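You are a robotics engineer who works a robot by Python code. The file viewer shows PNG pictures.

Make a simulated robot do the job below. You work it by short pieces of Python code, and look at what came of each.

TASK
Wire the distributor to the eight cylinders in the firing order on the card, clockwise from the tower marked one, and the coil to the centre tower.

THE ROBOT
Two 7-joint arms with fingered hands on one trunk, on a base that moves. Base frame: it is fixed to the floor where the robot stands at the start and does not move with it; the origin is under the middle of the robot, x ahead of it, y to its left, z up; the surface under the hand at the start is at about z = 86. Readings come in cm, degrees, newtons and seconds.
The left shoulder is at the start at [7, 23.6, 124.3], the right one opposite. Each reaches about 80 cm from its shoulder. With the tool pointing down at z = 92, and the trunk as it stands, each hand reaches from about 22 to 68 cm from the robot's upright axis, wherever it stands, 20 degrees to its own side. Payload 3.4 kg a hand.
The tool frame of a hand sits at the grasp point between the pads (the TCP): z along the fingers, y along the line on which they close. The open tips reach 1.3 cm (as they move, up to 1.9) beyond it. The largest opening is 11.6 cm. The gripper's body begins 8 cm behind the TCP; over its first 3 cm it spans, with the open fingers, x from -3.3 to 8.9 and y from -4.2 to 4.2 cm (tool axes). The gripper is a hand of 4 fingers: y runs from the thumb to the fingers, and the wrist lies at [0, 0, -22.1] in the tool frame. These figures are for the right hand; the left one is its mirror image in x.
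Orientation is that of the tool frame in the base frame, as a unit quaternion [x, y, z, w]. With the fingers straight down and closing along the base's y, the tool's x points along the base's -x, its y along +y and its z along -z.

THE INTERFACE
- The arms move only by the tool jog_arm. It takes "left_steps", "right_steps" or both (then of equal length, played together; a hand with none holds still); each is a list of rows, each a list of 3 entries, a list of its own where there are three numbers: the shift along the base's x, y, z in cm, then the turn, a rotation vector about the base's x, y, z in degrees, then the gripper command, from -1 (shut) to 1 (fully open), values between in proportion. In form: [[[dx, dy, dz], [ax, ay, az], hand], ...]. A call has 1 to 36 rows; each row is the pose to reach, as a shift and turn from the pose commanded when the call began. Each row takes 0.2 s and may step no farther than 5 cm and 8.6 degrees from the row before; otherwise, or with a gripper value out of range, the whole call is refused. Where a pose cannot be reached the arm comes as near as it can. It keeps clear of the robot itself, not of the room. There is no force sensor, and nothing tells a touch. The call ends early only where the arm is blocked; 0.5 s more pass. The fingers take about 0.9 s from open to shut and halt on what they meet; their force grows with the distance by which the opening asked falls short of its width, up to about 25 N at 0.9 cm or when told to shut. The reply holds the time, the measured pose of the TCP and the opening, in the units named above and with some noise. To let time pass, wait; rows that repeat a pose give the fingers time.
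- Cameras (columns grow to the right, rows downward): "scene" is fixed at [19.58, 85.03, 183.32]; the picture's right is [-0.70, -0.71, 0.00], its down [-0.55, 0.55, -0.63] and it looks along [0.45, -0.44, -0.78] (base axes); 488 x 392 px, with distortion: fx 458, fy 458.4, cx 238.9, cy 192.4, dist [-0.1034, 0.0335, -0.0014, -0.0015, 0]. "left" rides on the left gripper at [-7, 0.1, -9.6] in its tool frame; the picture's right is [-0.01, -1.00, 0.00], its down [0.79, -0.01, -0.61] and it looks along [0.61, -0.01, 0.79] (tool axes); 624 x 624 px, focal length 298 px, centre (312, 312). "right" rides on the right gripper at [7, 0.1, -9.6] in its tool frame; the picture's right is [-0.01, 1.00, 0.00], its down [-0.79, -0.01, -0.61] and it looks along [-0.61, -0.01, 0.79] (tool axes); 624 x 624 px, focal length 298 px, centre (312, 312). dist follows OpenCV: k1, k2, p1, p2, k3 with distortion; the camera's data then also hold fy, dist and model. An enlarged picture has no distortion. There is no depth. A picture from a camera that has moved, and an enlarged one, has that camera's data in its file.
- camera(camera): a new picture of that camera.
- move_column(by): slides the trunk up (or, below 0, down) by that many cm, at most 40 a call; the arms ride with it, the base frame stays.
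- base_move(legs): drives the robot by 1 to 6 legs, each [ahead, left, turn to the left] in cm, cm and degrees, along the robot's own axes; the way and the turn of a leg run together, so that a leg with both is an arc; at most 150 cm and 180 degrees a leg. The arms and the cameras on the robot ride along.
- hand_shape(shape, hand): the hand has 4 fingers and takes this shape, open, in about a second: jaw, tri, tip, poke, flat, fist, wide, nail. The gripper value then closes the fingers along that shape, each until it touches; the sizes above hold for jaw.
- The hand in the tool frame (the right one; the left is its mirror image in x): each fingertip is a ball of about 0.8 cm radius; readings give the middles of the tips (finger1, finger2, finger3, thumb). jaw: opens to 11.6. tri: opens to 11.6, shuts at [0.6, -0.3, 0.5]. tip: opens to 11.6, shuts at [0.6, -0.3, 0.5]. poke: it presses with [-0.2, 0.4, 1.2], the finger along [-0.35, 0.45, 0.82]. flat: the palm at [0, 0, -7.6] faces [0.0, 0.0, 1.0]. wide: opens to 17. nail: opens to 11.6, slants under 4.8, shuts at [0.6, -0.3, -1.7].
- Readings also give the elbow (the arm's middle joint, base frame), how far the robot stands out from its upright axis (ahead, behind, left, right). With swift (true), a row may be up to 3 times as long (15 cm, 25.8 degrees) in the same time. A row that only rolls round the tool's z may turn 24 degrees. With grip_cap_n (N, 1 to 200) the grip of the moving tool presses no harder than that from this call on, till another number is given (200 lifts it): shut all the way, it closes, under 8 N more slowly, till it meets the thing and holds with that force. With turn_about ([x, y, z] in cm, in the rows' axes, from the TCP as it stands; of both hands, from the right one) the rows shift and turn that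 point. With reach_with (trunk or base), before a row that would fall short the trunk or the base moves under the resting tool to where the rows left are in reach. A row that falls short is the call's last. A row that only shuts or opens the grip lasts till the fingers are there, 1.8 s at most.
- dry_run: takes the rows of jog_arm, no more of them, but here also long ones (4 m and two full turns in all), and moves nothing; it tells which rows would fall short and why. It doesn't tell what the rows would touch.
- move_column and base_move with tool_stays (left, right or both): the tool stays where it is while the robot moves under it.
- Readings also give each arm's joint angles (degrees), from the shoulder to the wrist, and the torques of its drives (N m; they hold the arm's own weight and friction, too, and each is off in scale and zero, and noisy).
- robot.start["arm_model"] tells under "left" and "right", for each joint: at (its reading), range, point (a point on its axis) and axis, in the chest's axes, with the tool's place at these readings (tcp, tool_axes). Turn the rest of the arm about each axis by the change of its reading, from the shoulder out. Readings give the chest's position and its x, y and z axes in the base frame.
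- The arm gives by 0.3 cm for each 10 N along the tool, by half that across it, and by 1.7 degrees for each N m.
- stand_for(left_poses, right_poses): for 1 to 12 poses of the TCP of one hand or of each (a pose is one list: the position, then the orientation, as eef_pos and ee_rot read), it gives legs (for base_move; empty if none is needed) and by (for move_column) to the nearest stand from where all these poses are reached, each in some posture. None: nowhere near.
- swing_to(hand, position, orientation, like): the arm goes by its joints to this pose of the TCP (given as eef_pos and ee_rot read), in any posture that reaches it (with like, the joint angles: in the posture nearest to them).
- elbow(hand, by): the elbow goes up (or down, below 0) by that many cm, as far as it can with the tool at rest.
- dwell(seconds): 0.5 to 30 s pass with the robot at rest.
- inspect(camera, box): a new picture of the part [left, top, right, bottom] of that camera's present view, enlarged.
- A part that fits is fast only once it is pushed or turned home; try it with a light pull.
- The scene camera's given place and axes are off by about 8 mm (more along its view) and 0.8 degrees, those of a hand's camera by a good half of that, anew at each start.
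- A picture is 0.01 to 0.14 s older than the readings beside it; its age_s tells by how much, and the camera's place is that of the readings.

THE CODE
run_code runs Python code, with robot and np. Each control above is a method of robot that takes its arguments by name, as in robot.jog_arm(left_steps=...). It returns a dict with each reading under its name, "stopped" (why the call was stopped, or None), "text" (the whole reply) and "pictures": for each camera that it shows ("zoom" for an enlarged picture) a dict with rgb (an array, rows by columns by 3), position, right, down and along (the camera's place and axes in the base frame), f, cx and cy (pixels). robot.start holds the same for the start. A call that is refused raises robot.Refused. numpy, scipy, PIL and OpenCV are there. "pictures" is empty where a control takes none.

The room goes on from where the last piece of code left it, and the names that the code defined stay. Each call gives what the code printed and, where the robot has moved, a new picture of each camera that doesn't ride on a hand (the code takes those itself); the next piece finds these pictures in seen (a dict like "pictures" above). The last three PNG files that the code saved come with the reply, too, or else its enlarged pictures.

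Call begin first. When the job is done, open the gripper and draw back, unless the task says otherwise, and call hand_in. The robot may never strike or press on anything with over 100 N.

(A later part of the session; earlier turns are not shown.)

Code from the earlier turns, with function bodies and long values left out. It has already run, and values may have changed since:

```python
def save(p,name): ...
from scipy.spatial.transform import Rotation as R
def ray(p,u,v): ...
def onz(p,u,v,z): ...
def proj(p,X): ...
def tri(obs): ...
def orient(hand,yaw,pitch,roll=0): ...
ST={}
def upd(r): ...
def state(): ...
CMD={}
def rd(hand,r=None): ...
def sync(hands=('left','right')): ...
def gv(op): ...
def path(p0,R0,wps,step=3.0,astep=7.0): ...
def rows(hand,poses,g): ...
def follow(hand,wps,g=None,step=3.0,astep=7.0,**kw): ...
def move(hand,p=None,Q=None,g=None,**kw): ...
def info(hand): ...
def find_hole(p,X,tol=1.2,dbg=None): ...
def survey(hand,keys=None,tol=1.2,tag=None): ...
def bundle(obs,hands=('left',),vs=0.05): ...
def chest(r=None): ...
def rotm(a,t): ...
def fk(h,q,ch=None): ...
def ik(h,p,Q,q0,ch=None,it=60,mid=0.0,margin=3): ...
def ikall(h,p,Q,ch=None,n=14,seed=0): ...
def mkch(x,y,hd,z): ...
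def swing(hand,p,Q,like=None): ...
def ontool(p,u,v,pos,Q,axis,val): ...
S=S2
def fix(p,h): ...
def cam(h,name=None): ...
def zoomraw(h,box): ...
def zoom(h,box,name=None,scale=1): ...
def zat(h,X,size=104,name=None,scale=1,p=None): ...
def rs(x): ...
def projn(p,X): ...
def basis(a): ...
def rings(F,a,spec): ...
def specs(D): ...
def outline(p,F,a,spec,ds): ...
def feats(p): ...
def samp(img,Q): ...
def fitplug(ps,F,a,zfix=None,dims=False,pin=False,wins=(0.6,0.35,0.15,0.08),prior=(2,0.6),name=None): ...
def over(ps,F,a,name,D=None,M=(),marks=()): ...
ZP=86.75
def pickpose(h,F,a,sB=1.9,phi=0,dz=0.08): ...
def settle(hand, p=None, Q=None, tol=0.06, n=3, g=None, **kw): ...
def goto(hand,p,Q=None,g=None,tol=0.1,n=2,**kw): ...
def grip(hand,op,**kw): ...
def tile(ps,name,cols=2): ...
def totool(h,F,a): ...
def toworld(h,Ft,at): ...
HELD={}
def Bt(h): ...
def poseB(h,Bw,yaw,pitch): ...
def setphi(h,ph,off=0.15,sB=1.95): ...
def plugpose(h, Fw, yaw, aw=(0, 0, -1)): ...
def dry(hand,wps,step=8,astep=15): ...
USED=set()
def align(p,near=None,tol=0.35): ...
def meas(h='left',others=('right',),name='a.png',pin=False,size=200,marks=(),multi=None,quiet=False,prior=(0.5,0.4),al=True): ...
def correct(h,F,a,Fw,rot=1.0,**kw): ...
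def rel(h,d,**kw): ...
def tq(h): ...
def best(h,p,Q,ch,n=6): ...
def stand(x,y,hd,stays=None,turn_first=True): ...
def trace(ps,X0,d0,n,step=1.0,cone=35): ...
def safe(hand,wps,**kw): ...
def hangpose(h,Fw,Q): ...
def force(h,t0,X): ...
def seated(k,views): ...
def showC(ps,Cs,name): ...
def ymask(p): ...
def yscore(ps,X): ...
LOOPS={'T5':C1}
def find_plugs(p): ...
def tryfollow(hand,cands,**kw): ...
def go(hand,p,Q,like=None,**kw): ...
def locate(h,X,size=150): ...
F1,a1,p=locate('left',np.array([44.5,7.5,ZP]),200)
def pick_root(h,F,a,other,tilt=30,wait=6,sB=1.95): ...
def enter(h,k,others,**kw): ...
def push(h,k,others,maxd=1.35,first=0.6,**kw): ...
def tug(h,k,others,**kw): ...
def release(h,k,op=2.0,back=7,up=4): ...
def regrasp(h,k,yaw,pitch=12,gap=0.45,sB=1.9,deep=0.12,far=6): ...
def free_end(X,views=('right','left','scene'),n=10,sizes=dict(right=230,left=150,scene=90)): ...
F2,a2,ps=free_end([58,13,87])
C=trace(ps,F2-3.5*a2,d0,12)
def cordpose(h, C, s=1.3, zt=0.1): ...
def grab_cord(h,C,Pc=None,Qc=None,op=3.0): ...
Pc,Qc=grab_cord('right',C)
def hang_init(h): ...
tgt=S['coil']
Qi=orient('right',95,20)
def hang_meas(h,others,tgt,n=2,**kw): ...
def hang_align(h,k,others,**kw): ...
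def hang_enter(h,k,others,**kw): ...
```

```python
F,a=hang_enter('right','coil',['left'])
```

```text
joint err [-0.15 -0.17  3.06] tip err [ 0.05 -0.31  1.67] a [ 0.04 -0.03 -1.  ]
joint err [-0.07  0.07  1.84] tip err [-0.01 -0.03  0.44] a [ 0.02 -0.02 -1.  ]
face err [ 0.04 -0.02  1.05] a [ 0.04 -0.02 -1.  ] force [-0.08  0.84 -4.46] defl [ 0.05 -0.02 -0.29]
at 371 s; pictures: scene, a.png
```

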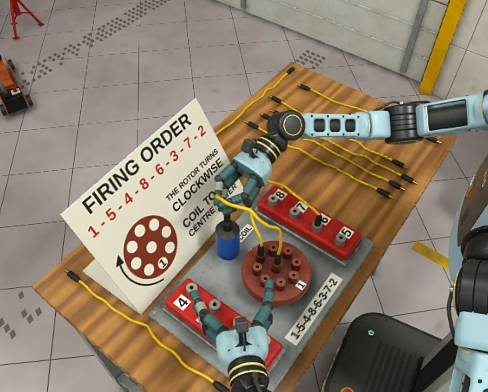

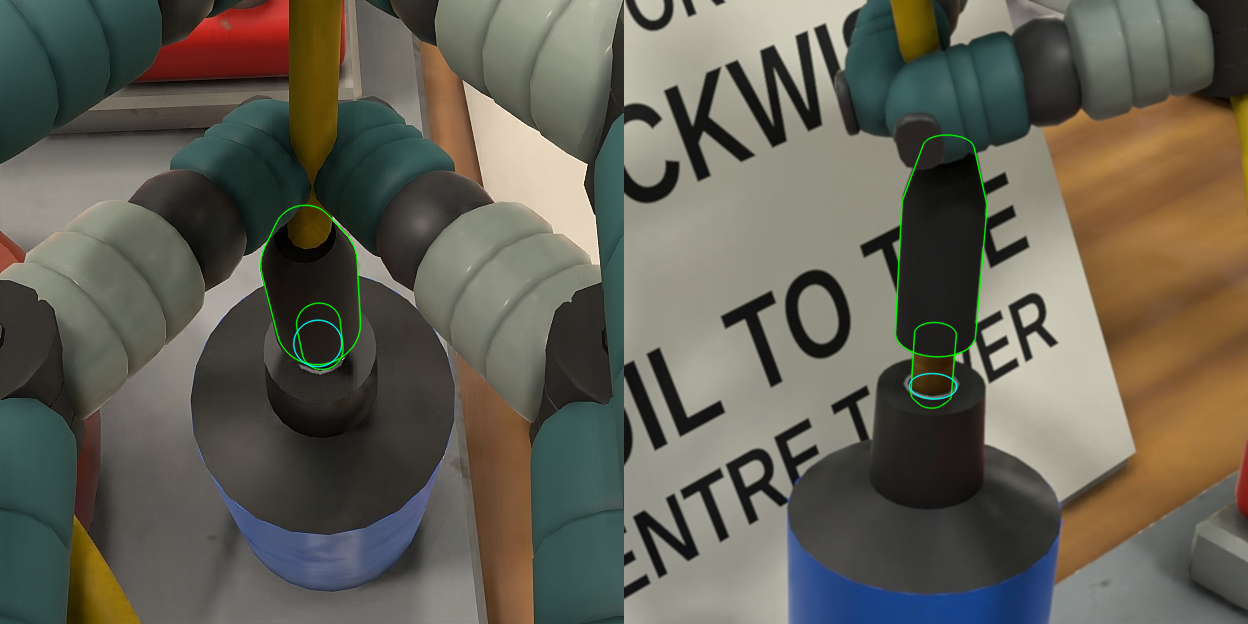

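```python
def hang_push(h,k,others,F,a,fmax=22,n=9,**kw):
    tgt=S[k]
    for i in range(n):
        Hg=F-3.5*a; dxy=np.clip((tgt-Hg)[:2]*0.5,-0.2,0.2)
        rel(h,[dxy[0],dxy[1],-0.3],step=0.15)
        F,a=meas(h,others,marks=[tgt],quiet=True,**kw); f=force(h,ST['t0'],tgt); df=CMD[h][0]-rd(h)[0]-ST['e0']
        print('face err',F-tgt,'a',a,'force',f,'defl',df)
        if F[2]-tgt[2]<0.12: return True
        if f[2]<-fmax or df[2]<-1.2 or np.linalg.norm(a[:2])>0.16: break
    return False
print(hang_push('right','coil',['left'],F,a))
```

```text
face err [-0.04  0.07  0.97] a [-0.03  0.03 -1.  ] force [ 0.7   1.36 -7.77] defl [-0.02 -0.03 -0.27]
face err [ 0.11 -0.07  0.5 ] a [-0.1   0.1  -0.99] force [ 0.72  1.66 -7.3 ] defl [-0.06  0.05 -0.19]
face err [-0.04  0.06  0.49] a [-0.11  0.12 -0.99] force [  1.46   2.3  -11.12] defl [-0.17 -0.02 -0.38]
False
at 374 s; pictures: scene, a.png
```

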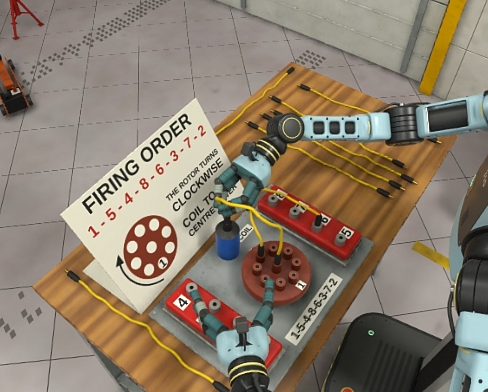

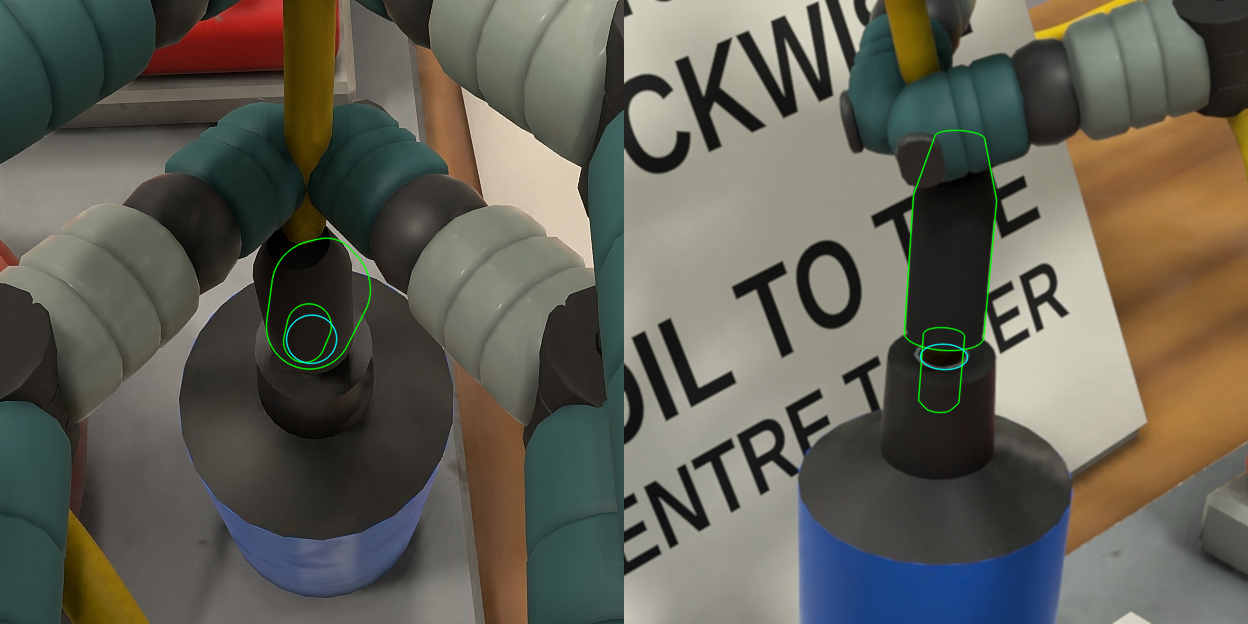

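```python
def gapof(k,views,name='a.png',sizes=None,g0=(0.0,0.3,0.6,0.9)):
    tgt=S[k]; ps=[align(zat(v,tgt+[0,0,1.8],(sizes or {}).get(v,104 if v!='scene' else 82)),tgt) for v in views]; best=None
    for g in g0:
        F,a,q=fitplug(ps,tgt+[0,0,g],[0,0,-1],prior=(np.array([0.01,0.01,1]),0.004),wins=(0.25,0.12,0.06)); s=sum(x[1] for x in q)
        if best is None or s>best[0]: best=(s,F,a,q)
    s,F,a,q=best
    if name: over(ps,F,a,name,marks=[tgt])
    ST['ps']=ps
    return F[2]-tgt[2],q
def push2(h,k,views,first=0.5,maxd=1.3,fmax=30,**kw):
    tgt=S[k]; d=first
    for i in range(8):
        ok=rel(h,[0,0,-d],step=0.2); d=0.3
        g,q=gapof(k,views,**kw); f=force(h,ST['t0'],tgt); df=CMD[h][0]-rd(h)[0]-ST['e0']
        print('gap %.2f'%g,q,'force',f,'defl',df)
        if g<0.12: return True
        if not ok or -df[2]>maxd or f[2]<-fmax: break
    return False
def tug2(h,k,views,**kw):
    df=CMD[h][0]-rd(h)[0]-ST['e0']
    rel(h,[0,0,-df[2]+0.4],step=0.3); g,q=gapof(k,views,**kw); print('tug: gap %.2f'%g,'force',force(h,ST['t0'],S[k]))
    rel(h,[0,0,-0.25],step=0.3); return g<0.15
rel('right',[-0.2,0.15,0.5],step=0.3); grip('right',2.6); upd(robot.dwell(seconds=0.5))
print(gapof('coil',['left'],name='b.png'))
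regrasp('right','coil',95,pitch=15,far=0)
if push2('right','coil',['left']): print(tug2('right','coil',['left']))
tile([zat('scene',[58,38,103],170),cam('right'),cam('left')],'c.png')
```

```text
(np.float64(0.5842469947021272), [('b', 67, 127)])
right [63.51, 45.4, 102.95] [0.535, 0.588, 0.407, -0.449] open 2.72 J [43.1, 6.1, -44.8, 71.3, 89.6, -45.2, 31.6] elb [47.87, -0.73, 106.17] base [14.35, 14.61, 17.5] chest [14.77, 14.49, 124.7]
[[1.9, 0.7, 0.66], [-1.85, 1.45, 0.32], [-1.85, -1.24, 0.4], [1.87, -0.35, 0.54]] [0.37 0.47 0.34]
gap 0.59 [('b', 46, 126)] force [  2.02   0.89 -10.47] defl [ 0.04  0.02 -0.45]
gap 0.54 [('b', 45, 127)] force [  3.3    1.41 -15.95] defl [-0.16  0.14 -0.75]
gap 0.38 [('b', 39, 128)] force [  3.62   2.51 -21.08] defl [-0.05  0.05 -0.88]
gap -0.02 [('b', 34, 126)] force [  3.95   1.57 -19.85] defl [-0.03 -0.03 -0.77]
tug: gap 0.04 force [-0.41 -0.66 12.79]
True
at 386 s; pictures: scene, b.png, a.png, c.png
```

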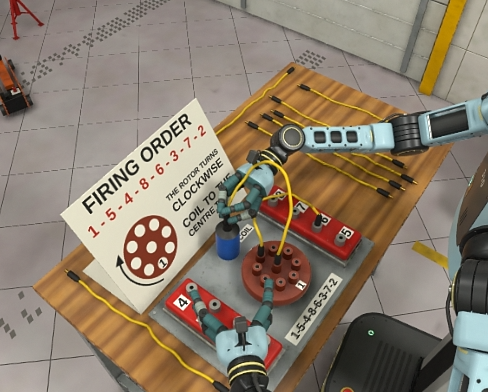

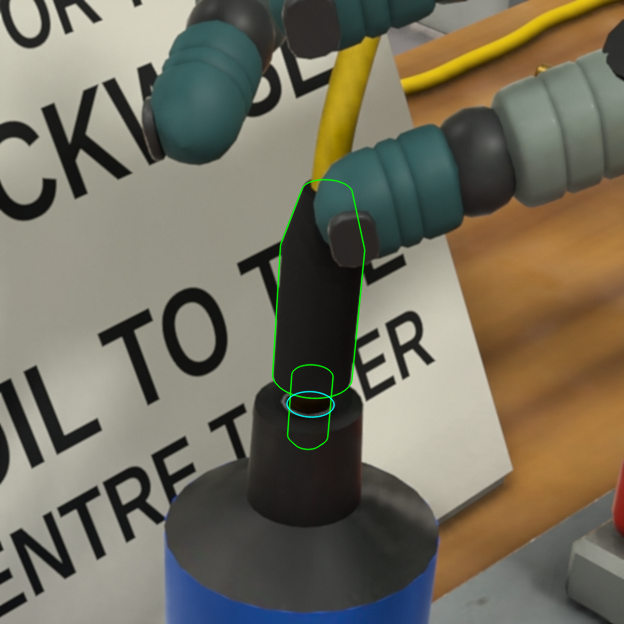

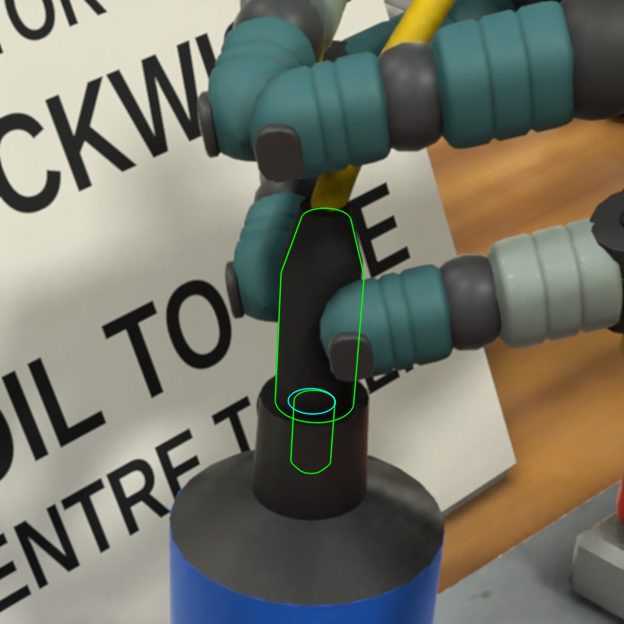

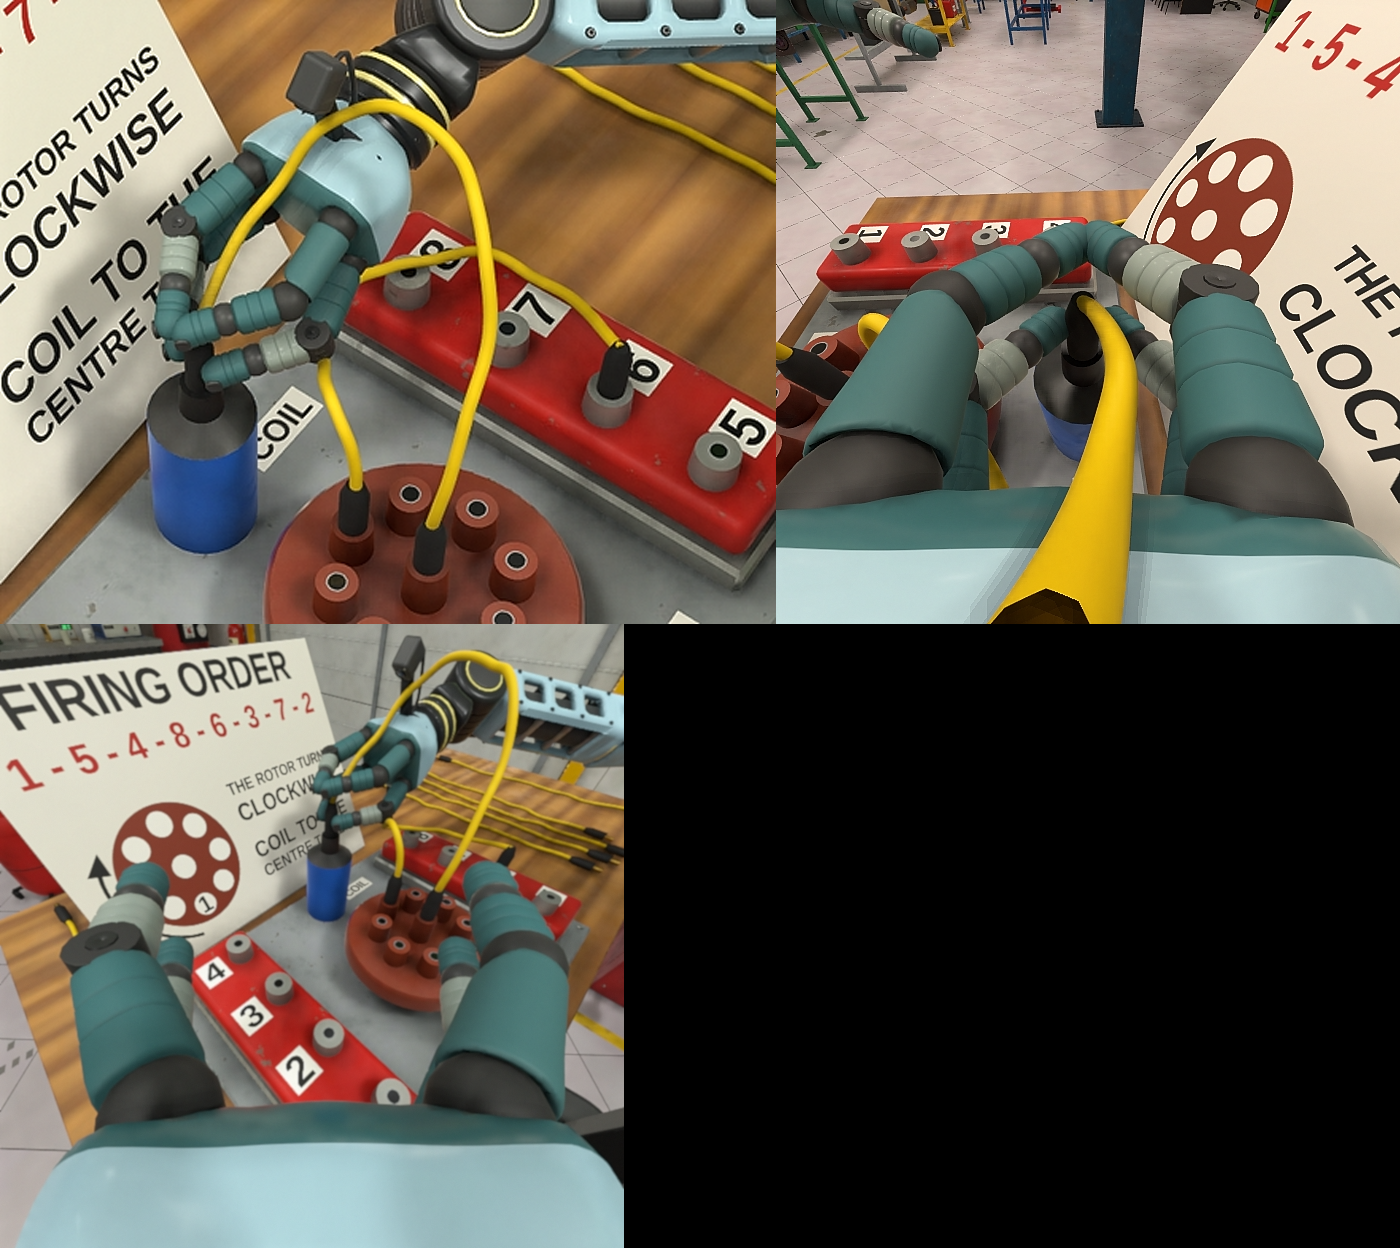

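```python
grip('right',3.0); USED.add('coil')
p,Q=CMD['right']; d=Q.apply([0,0,-1]); d[2]=0; d/=np.linalg.norm(d)
safe('right',[(p+3*d+[0,0,0.8],Q),(p+10*d+[0,0,3],Q)],step=1)
i1=zat('scene',[58,36,103],170); i2=cam('left')
safe('right',[(p+26*d+[0,0,5],Q)],step=1.5); upd(robot.dwell(seconds=1.5)); info('right')
tile([i1,i2,zat('scene',[58,36,103],170),cam('left')],'c.png'); print(gapof('coil',['left','right'],name='b.png'))
```

```text
right [65.7, 19.59, 107.72] [0.535, 0.587, 0.408, -0.45] open 3.04 J [23.4, 42.8, -20.3, 101.3, 111.1, -62.0, 28.6] elb [43.97, -19.74, 106.75] base [14.35, 14.61, 17.5] chest [14.53, 14.37, 124.76]
(np.float64(0.04787861870715915), [('b', 79, 126), ('b', 77, 132)])
at 395 s; pictures: scene, c.png, b.png
```

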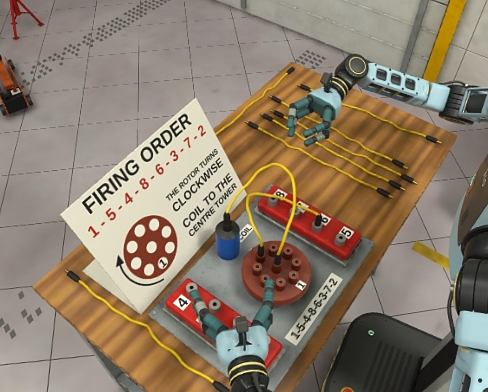

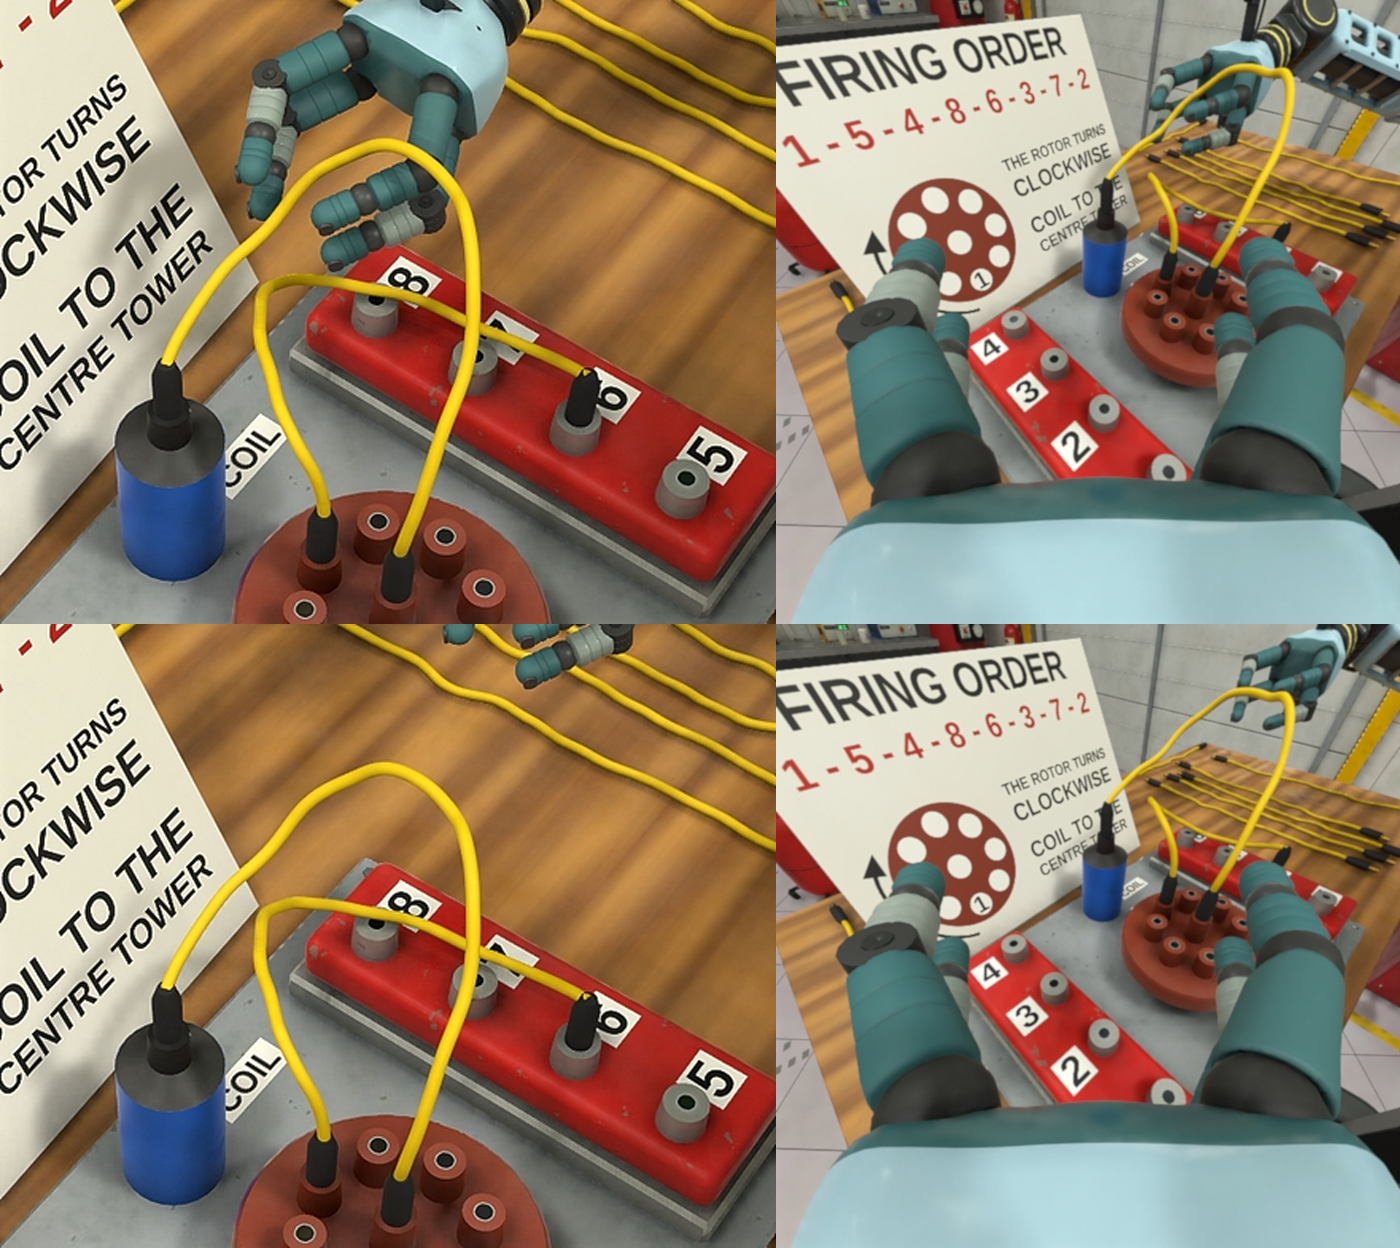

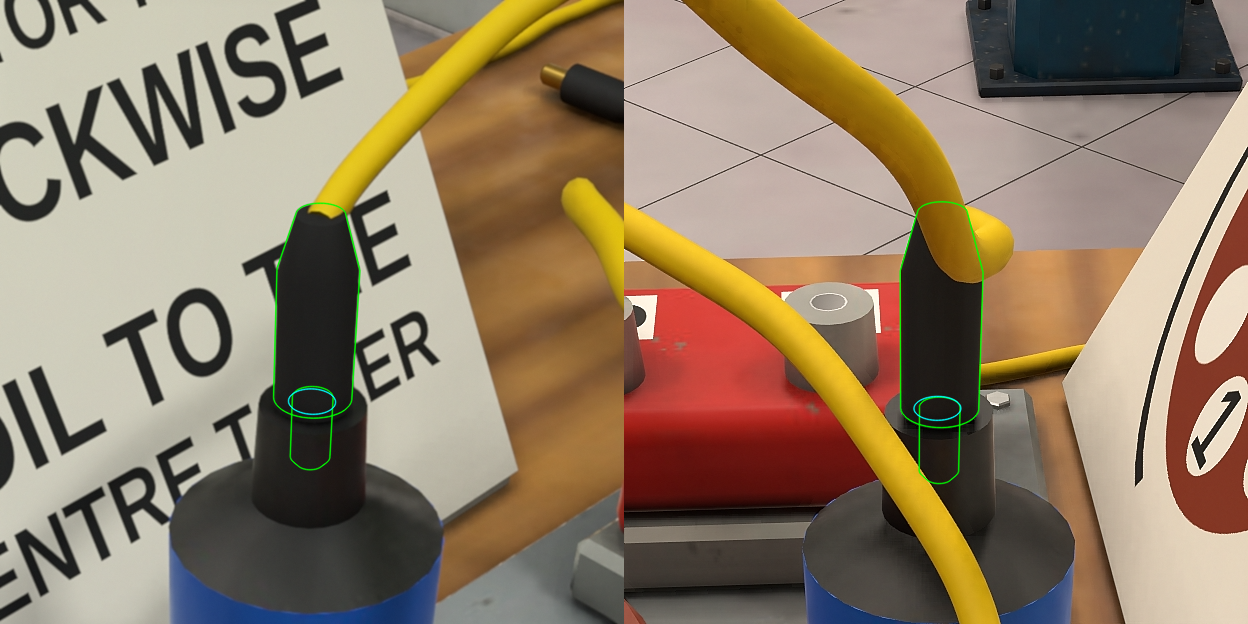

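```python
def views3(): return [cam('right'),cam('left'),zat('scene',[56,40,102],170)]
def trace_loop(ps,k,n=40,cone=25):
    C=trace(ps,S[k]+[0,0,3.6],[0,0,1],n,cone=cone); LOOPS[k]=C; return C
go('right',[58,8,108],orient('right',95,10))
ps=views3()
for k in ['T5','TC']:
    C=trace_loop(ps,k); print(k); print(np.c_[C,yscore(ps,C)][::3])
showC(ps,list(LOOPS.values()),'a.png')
```

```text
T5
[[ 54.25  43.97  98.37   0.68]
 [ 55.1   44.1  101.22   0.72]
 [ 57.37  43.68 102.86   0.96]
 [ 59.88  42.09 102.66   0.99]
 [ 62.21  40.4  101.87   0.91]
 [ 64.1   38.45 100.59   0.96]
 [ 65.28  36.22  99.01   0.9 ]
 [ 65.41  33.82  97.25   0.91]
 [ 64.41  31.47  95.76  -0.04]
 [ 62.84  29.28  94.46   0.05]
 [ 60.34  27.95  94.03   0.56]
 [ 57.4   27.53  94.49   0.9 ]
 [ 54.57  27.48  95.45   0.84]
 [ 51.91  27.82  96.8    0.77]]
TC
[[ 49.89  43.32  99.16   0.68]
 [ 50.73  40.73 100.42   0.41]
 [ 52.05  38.23 100.93   0.05]
 [ 53.39  35.95  99.52  -0.04]
 [ 54.63  33.63  98.07   0.02]
 [ 56.    31.36  96.67   0.04]
 [ 57.4   29.11  95.29   0.06]
 [ 59.04  27.06  93.89   0.07]
 [ 60.69  24.97  92.51   0.06]
 [ 62.29  22.89  91.06   0.06]
 [ 64.04  20.88  89.7    0.06]
 [ 65.84  18.93  88.31   0.06]
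 [ 67.81  17.11  86.97   0.06]
 [ 69.78  15.3   85.61   0.06]]
at 397 s; pictures: scene, a.png
```

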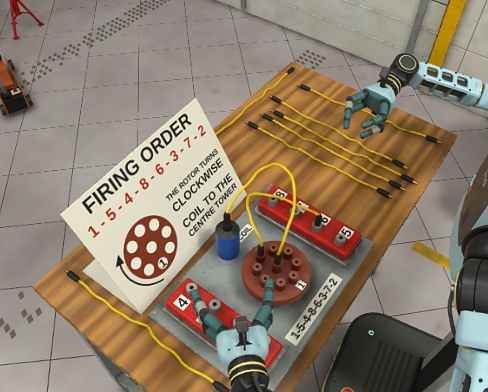

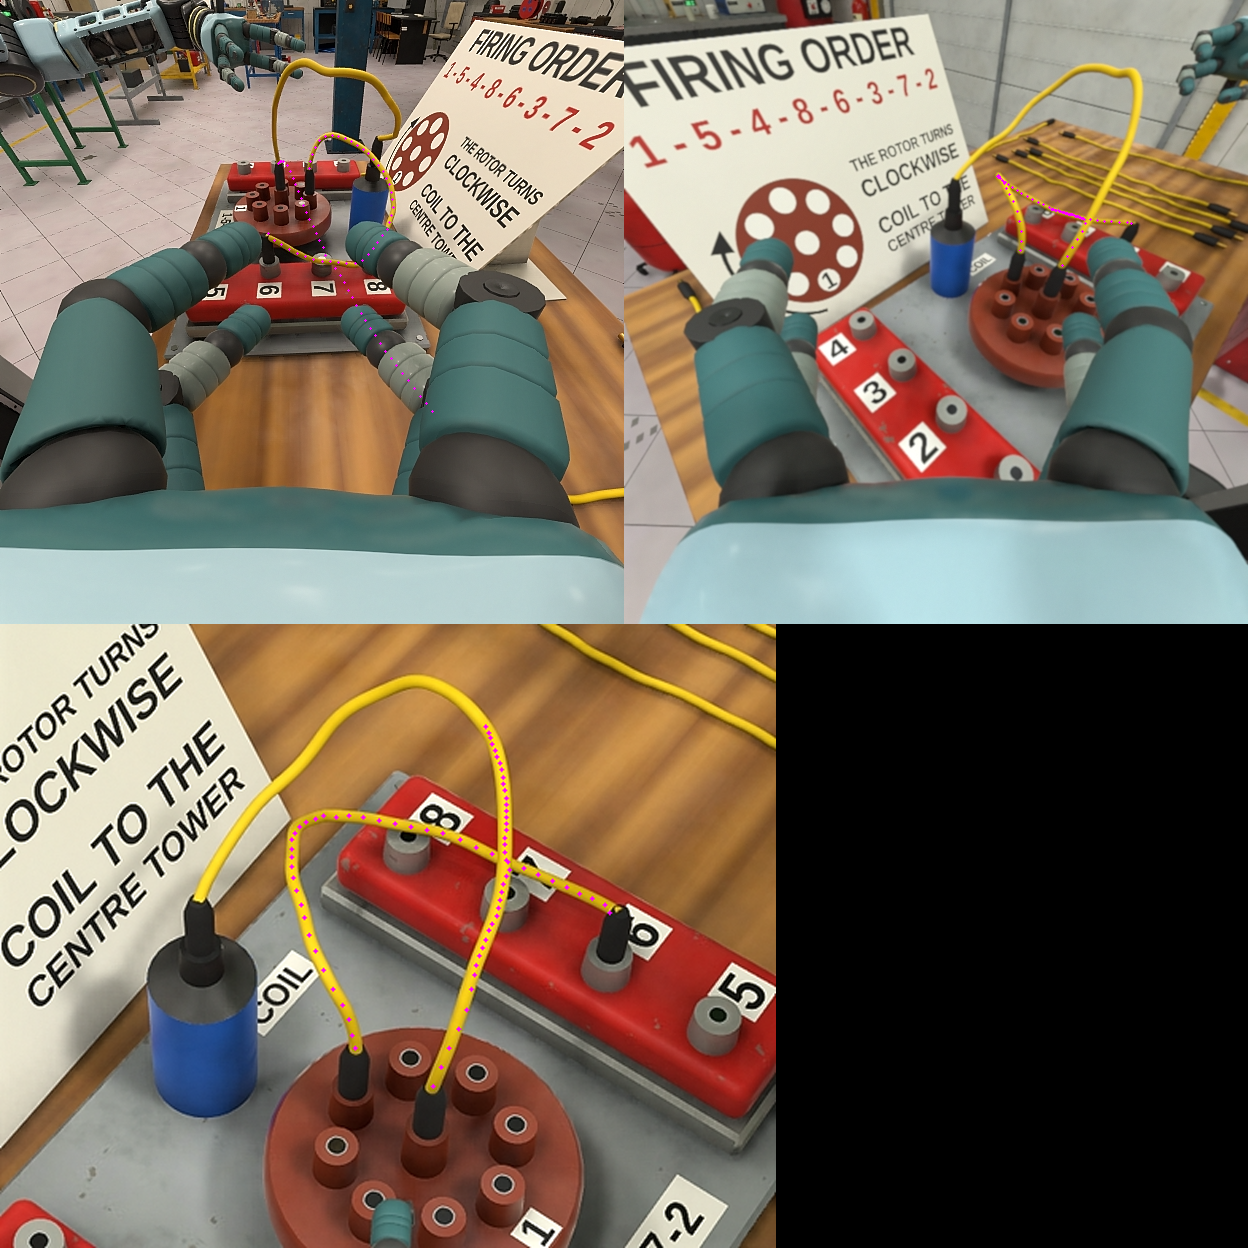

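```python
grip('right',11.6)
ps=[zat('right',[59,31,96],260),zat('left',[60,31,96],150),zat('scene',[60,31,96],90)]
C=trace(ps,S['c6']+[0,0,3.5],[1,-0.1,-0.4],26,cone=25); print(np.c_[C,yscore(ps,C)][::2]); showC(ps,[C],'a.png')
ps=[cam('right'),cam('left'),zat('scene',[56,40,102],170)]
C2=trace(ps,S['TC']+[0,0,3.6],[0,-0.2,1],40,cone=18); print(np.c_[C2,yscore(ps,C2)][::4])
```

```text
[[ 50.94  27.99  97.25   0.13]
 [ 52.73  27.7   96.4    0.75]
 [ 54.52  27.53  95.53   0.76]
 [ 56.37  27.47  94.77   0.84]
 [ 58.3   27.73  94.33   0.85]
 [ 60.26  27.92  93.97   0.74]
 [ 62.16  28.46  93.9    0.81]
 [ 63.32  29.83  94.72   0.92]
 [ 64.28  31.3   95.67   0.86]
 [ 65.09  32.85  96.64   0.95]
 [ 65.55  34.46  97.71   0.93]
 [ 65.36  36.08  98.87   0.94]
 [ 64.69  37.54 100.05   0.89]
 [ 63.6   38.93 100.97   0.98]]
[[ 49.89  43.32  99.16   0.72]
 [ 51.09  39.84 100.62   0.24]
 [ 51.57  38.45 104.11  -0.01]
 [ 51.4   38.08 107.94   0.41]
 [ 53.    36.51 110.8    0.78]
 [ 55.92  33.93 111.23   0.91]
 [ 59.73  32.98 110.96   0.78]
 [ 62.95  33.78 108.96   0.43]
 [ 64.64  35.91 106.15   0.43]
 [ 64.7   39.46 104.43   0.44]
 [ 64.37  43.17 103.01   0.76]]
at 398 s; pictures: scene, a.png
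```

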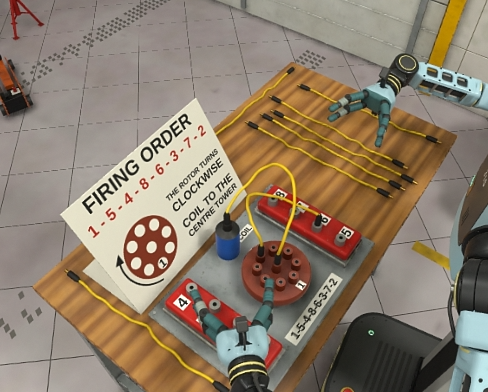

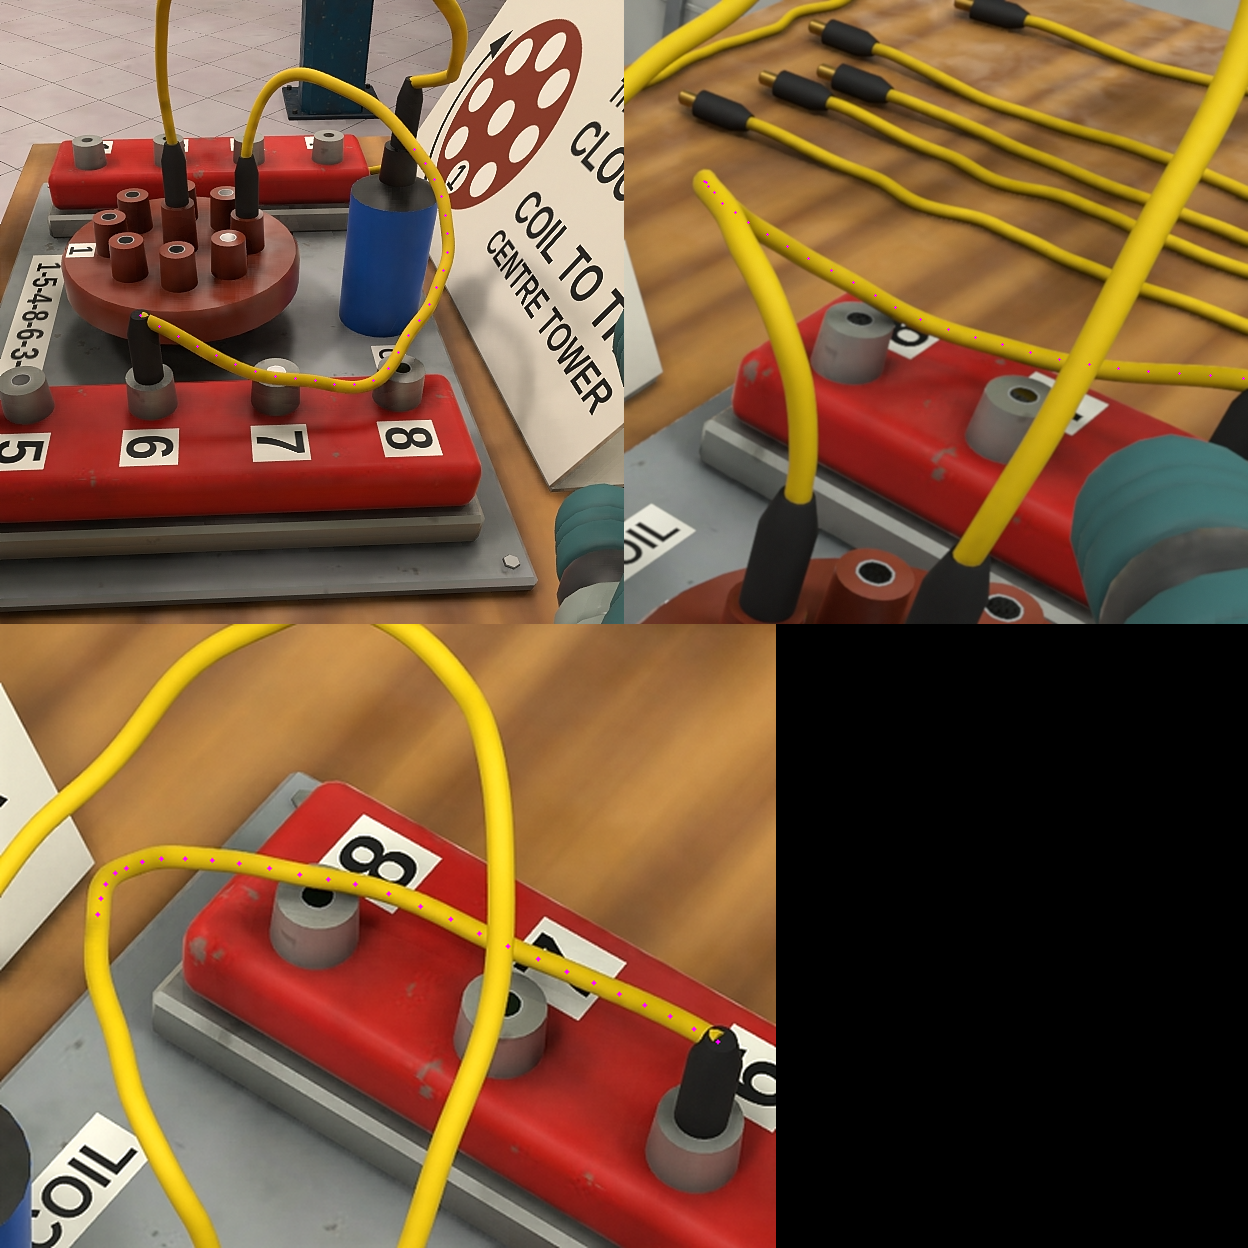

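```python
ax=np.array([np.cos(np.radians(10)),np.sin(np.radians(10)),0])
Qc=R.from_rotvec(ax*np.radians(25))*orient('right',10,60); print(Qc.apply([0,0,1]))
G=np.array([60.3,27.92,94.0]); Pc=G-Qc.apply([-1.9,0,0.15]); pre=Pc-Qc.apply([0,0,6])
print([(int(o[0]),o[1].round().astype(int).tolist(),o[2].round().astype(int).tolist()) for o in ikall('right',Pc,Qc,n=10)[:4]])
info('right')
print(dry('right',[([56,14,108],R.from_rotvec(ax*np.radians(15))*orient('right',50,45)),(pre+[0,-3,3],Qc),(pre,Qc),(Pc,Qc),(Pc+[-2.3,5.6,0],Qc)]))
```

```text
[ 0.43  0.45 -0.78]
[(26, [97, 29, -121, 114, 41, -48, -145], [55, -9, 127]), (21, [73, 36, -96, 114, -143, 61, 16], [54, -12, 118]), (20, [9, -3, -27, 114, 2, -85, 133], [34, -2, 98])]
right [57.97, 8.0, 108.02] [0.517, 0.566, 0.434, -0.474] open 11.58 J [-17.8, 52.5, 13.7, 117.7, 129.3, -65.9, 15.1] elb [32.69, -27.67, 108.58] base [14.35, 14.61, 17.5] chest [14.57, 14.35, 124.72]
right hand would fall short: row 3, 4, 5, 6, 7, 8 (row 3: joint 4 at its end (1 is at the shoulder); short by 0.8 cm and 6.0 degrees; another posture of the arm reaches the last pose; with reach_with the robot looks for a place from which the rows are in reach)
at 398 s; pictures: scene
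```

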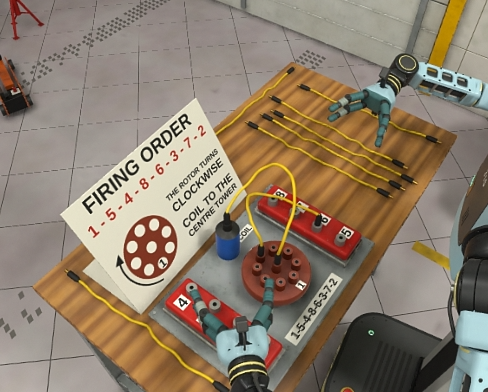

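```python
stand(4,14,16); grip('right',2.6)
P0=Pc-Qc.apply([0,0,16])
o=ikall('right',Pc,Qc,n=12); print([(int(o[0]),o[1].round().astype(int).tolist(),o[2].round().astype(int).tolist()) for o in o[:4]])
swing('right',P0,Qc,like=[75,30,-95,110,-130,60,10])
print(dry('right',[(pre,Qc),(Pc,Qc),(Pc+[-2.3,5.6,0],Qc)]))
safe('right',[(pre,Qc)],step=2); goto('right',pre,Qc)
z0=zat('right',G,230)
safe('right',[(Pc,Qc)],step=0.8); goto('right',Pc,Qc); info('right')
showC([z0,zat('right',G,250),zat('left',G),zat('scene',G,100)],[C],'a.png')
```

```text
base [3.98, 13.85, 16.2] L [37.25, 58.51, 107.88] R [47.54, 6.22, 108.0]
[(35, [75, 29, -93, 91, -129, 50, -3], [44, -11, 118]), (23, [28, 1, -26, 90, 15, -77, 132], [32, -2, 102]), (10, [103, 19, -129, 91, 62, -29, -162], [45, -7, 129])]
right [55.09, 20.66, 107.6] [0.945, 0.027, 0.232, -0.228] open 2.48 J [85.6, 49.2, -85.1, 122.3, -119.3, 65.7, 1.3] elb [41.81, -19.6, 123.49] base [3.98, 13.85, 16.2] chest [4.46, 13.82, 124.89]
every row is in reach
right [62.06, 27.67, 95.2] [0.945, 0.027, 0.233, -0.229] open 2.51 J [73.7, 30.0, -90.9, 91.3, -130.1, 50.7, -3.6] elb [43.87, -11.15, 117.84] base [3.98, 13.85, 16.2] chest [4.43, 13.85, 124.89]
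at 413 s; pictures: scene, a.png
```

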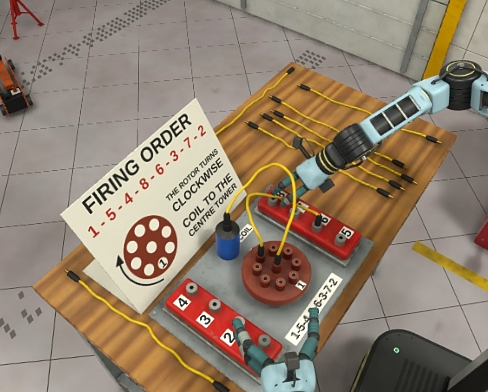

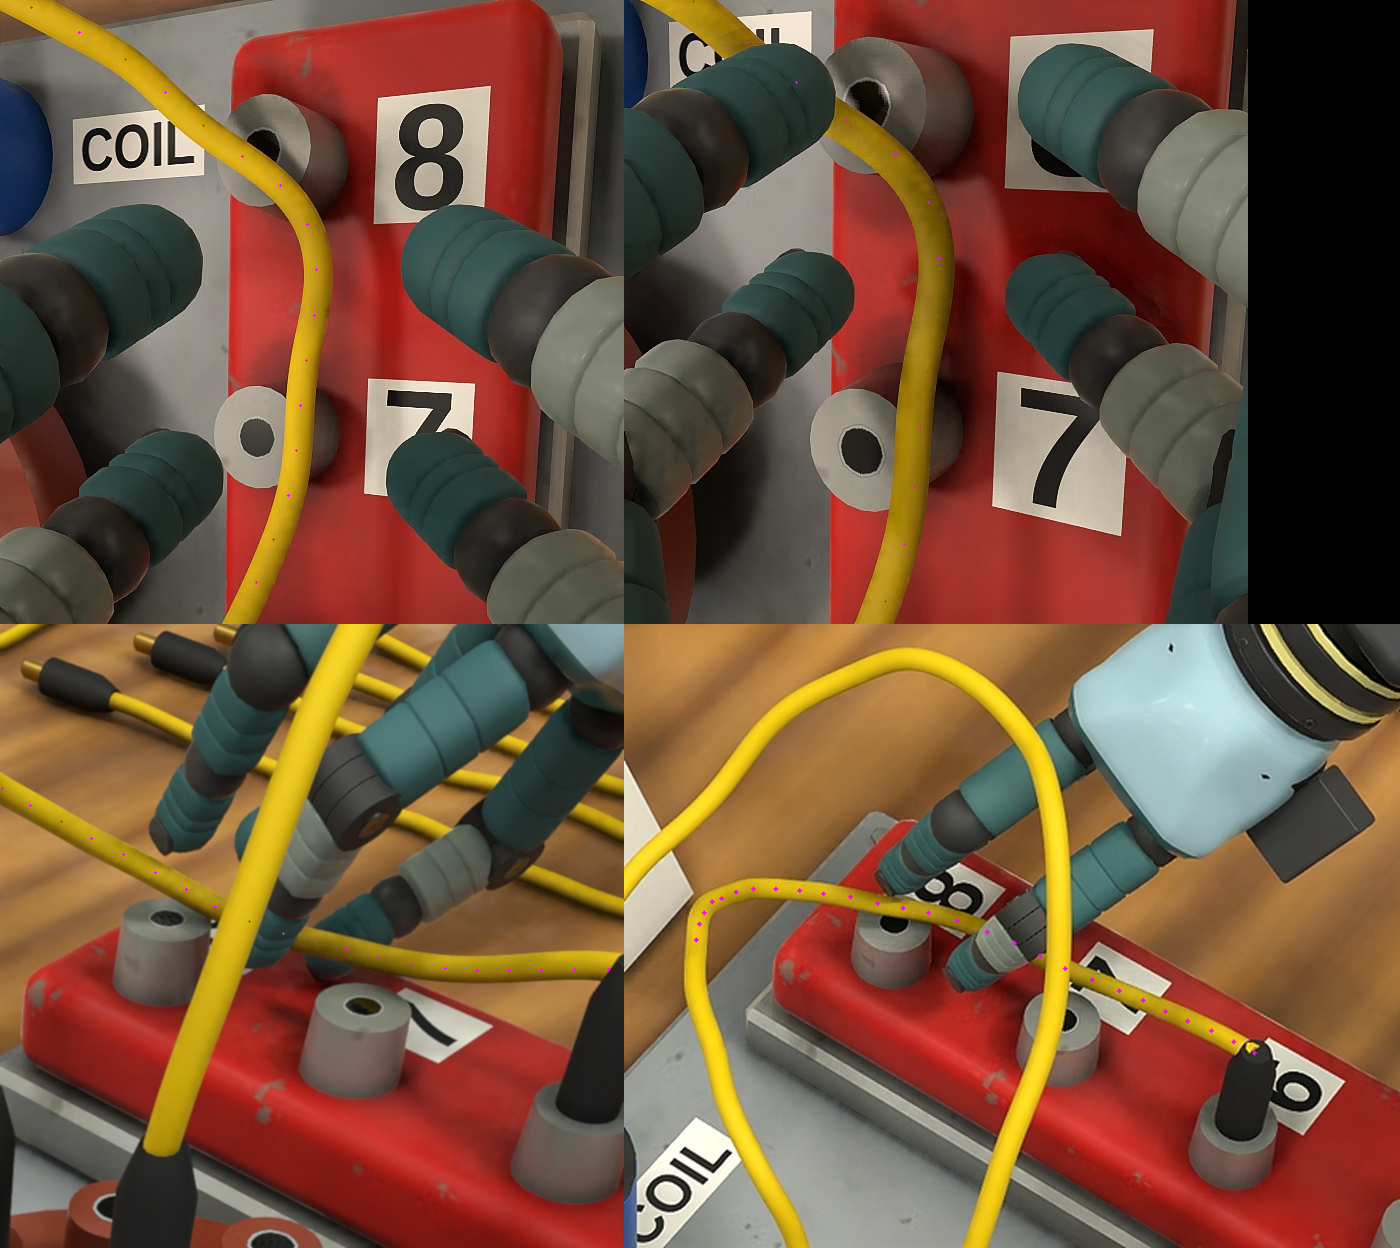

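```python
grip('right',0); print(ST['r']['right_fingertips'])
def leanQ(yaw,pitch,lean,h='right'):
    ax=np.array([np.cos(np.radians(yaw)),np.sin(np.radians(yaw)),0]); return R.from_rotvec(ax*np.radians(lean))*orient(h,yaw,pitch)
def atB(Bw,Q,h='right'): return np.array(Bw,float)-Q.apply(Bt(h)),Q
safe('right',[atB([60,28.2,96],Qc),atB([57.8,34,96],leanQ(25,60,18)),atB([57.5,34.3,93.4],leanQ(28,62,10))],step=0.8,astep=3)
upd(robot.dwell(seconds=2)); i1=zat('scene',G+[0,4,0],100)
grip('right',2.2)
p,Q=CMD['right']
safe('right',[(p-Q.apply([0,0,4]),Q),(p-Q.apply([0,0,7])+[0,-4,0],Qc),(P0+[0,-8,0],Qc)],step=1.2,astep=4); upd(robot.dwell(seconds=1))
tile([i1,zat('left',G+[0,4,0],150),zat('scene',G+[0,4,0],130)],'a.png')
```

```text
[[1.99, 0.77, 0.68], [-1.9, 1.12, 0.57], [-1.91, -0.82, 0.58], [1.93, -0.42, 0.64]]
at 429 s; pictures: scene, a.png
```

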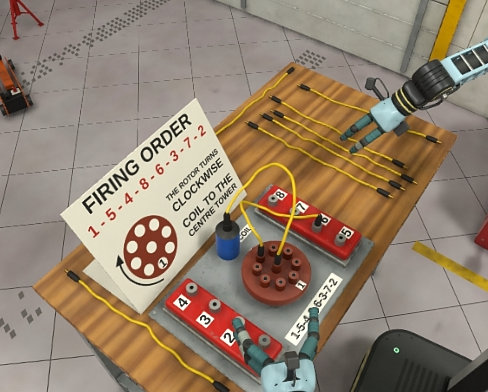

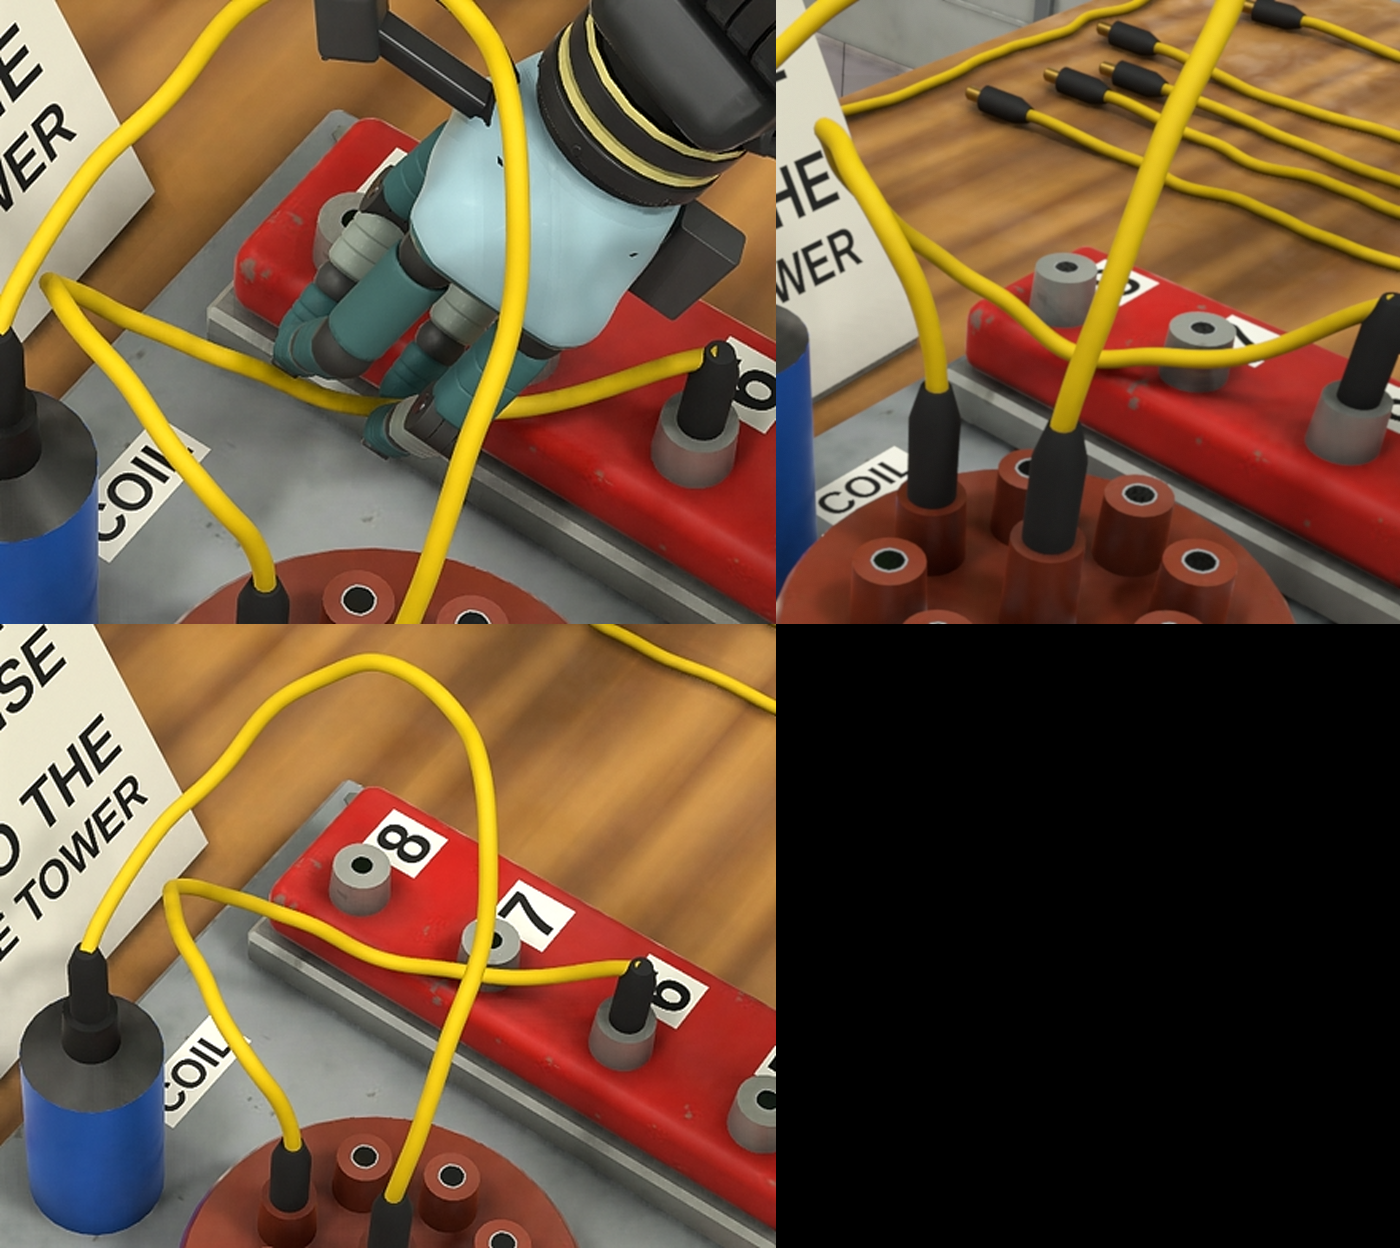

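```python
def prep_pick(X,by=None):
    X=np.array(X,float); bx=X[0]-45; by=X[1]-12 if by is None else by
    stand(bx,by,0,turn_first=False)
    grip('left',3.0)
    swing('right',[X[0]+3,X[1]-28,106],orient('right',85,20),like=[24,50,-20,97,119,-73,20]); grip('right',11.6)
    swing('left',[X[0]+4,X[1]+0.5,107],orient('left',8,90),like=[92,38,-98,95,-89,83,-24])
    F,a,p=locate('left',X,200); over([p],F,a,'b.png'); return F,a
go('left',[28,52,112],orient('left',-20,15)); info('left')
F1,a1=prep_pick([45.9,2.4,ZP])
B0,yaw=pick_root('left',F1,a1,['right'])
```

```text
no: left hand would fall short: row 2 (row 2: joint 4 at its end (1 is at the shoulder); short by 0.8 cm and 1.0 degrees; the last pose is in reach with the trunk moved by 5.
Traceback (most recent call last):
  File "code76", line 9, in <module>
    go('left',[28,52,112],orient('left',-20,15)); info('left')
    ~~^^^^^^^^^^^^^^^^^^^^^^^^^^^^^^^^^^^^^^^^^^
  File "code56", line 11, in go
    if not tryfollow(hand,[[(p,Q)]],**kw): swing(hand,p,Q,like)
                                           ~~~~~^^^^^^^^^^^^^^^
  File "code10", line 4, in swing
    r=upd(robot.swing_to(hand=hand,position=[float(a) for a in p],orientation=[float(a) for a in Q.as_quat()],**kw))
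          ~~~~~~~~~~~~~~^^^^^^^^^^^^^^^^^^^^^^^^^^^^^^^^^^^^^^^^^^^^^^^^^^^^^^^^^^^^^^^^^^^^^^^^^^^^^^^^^^^^^^^^^^^
Refused: it found no way there; nothing moved
at 429 s; pictures: scene
```

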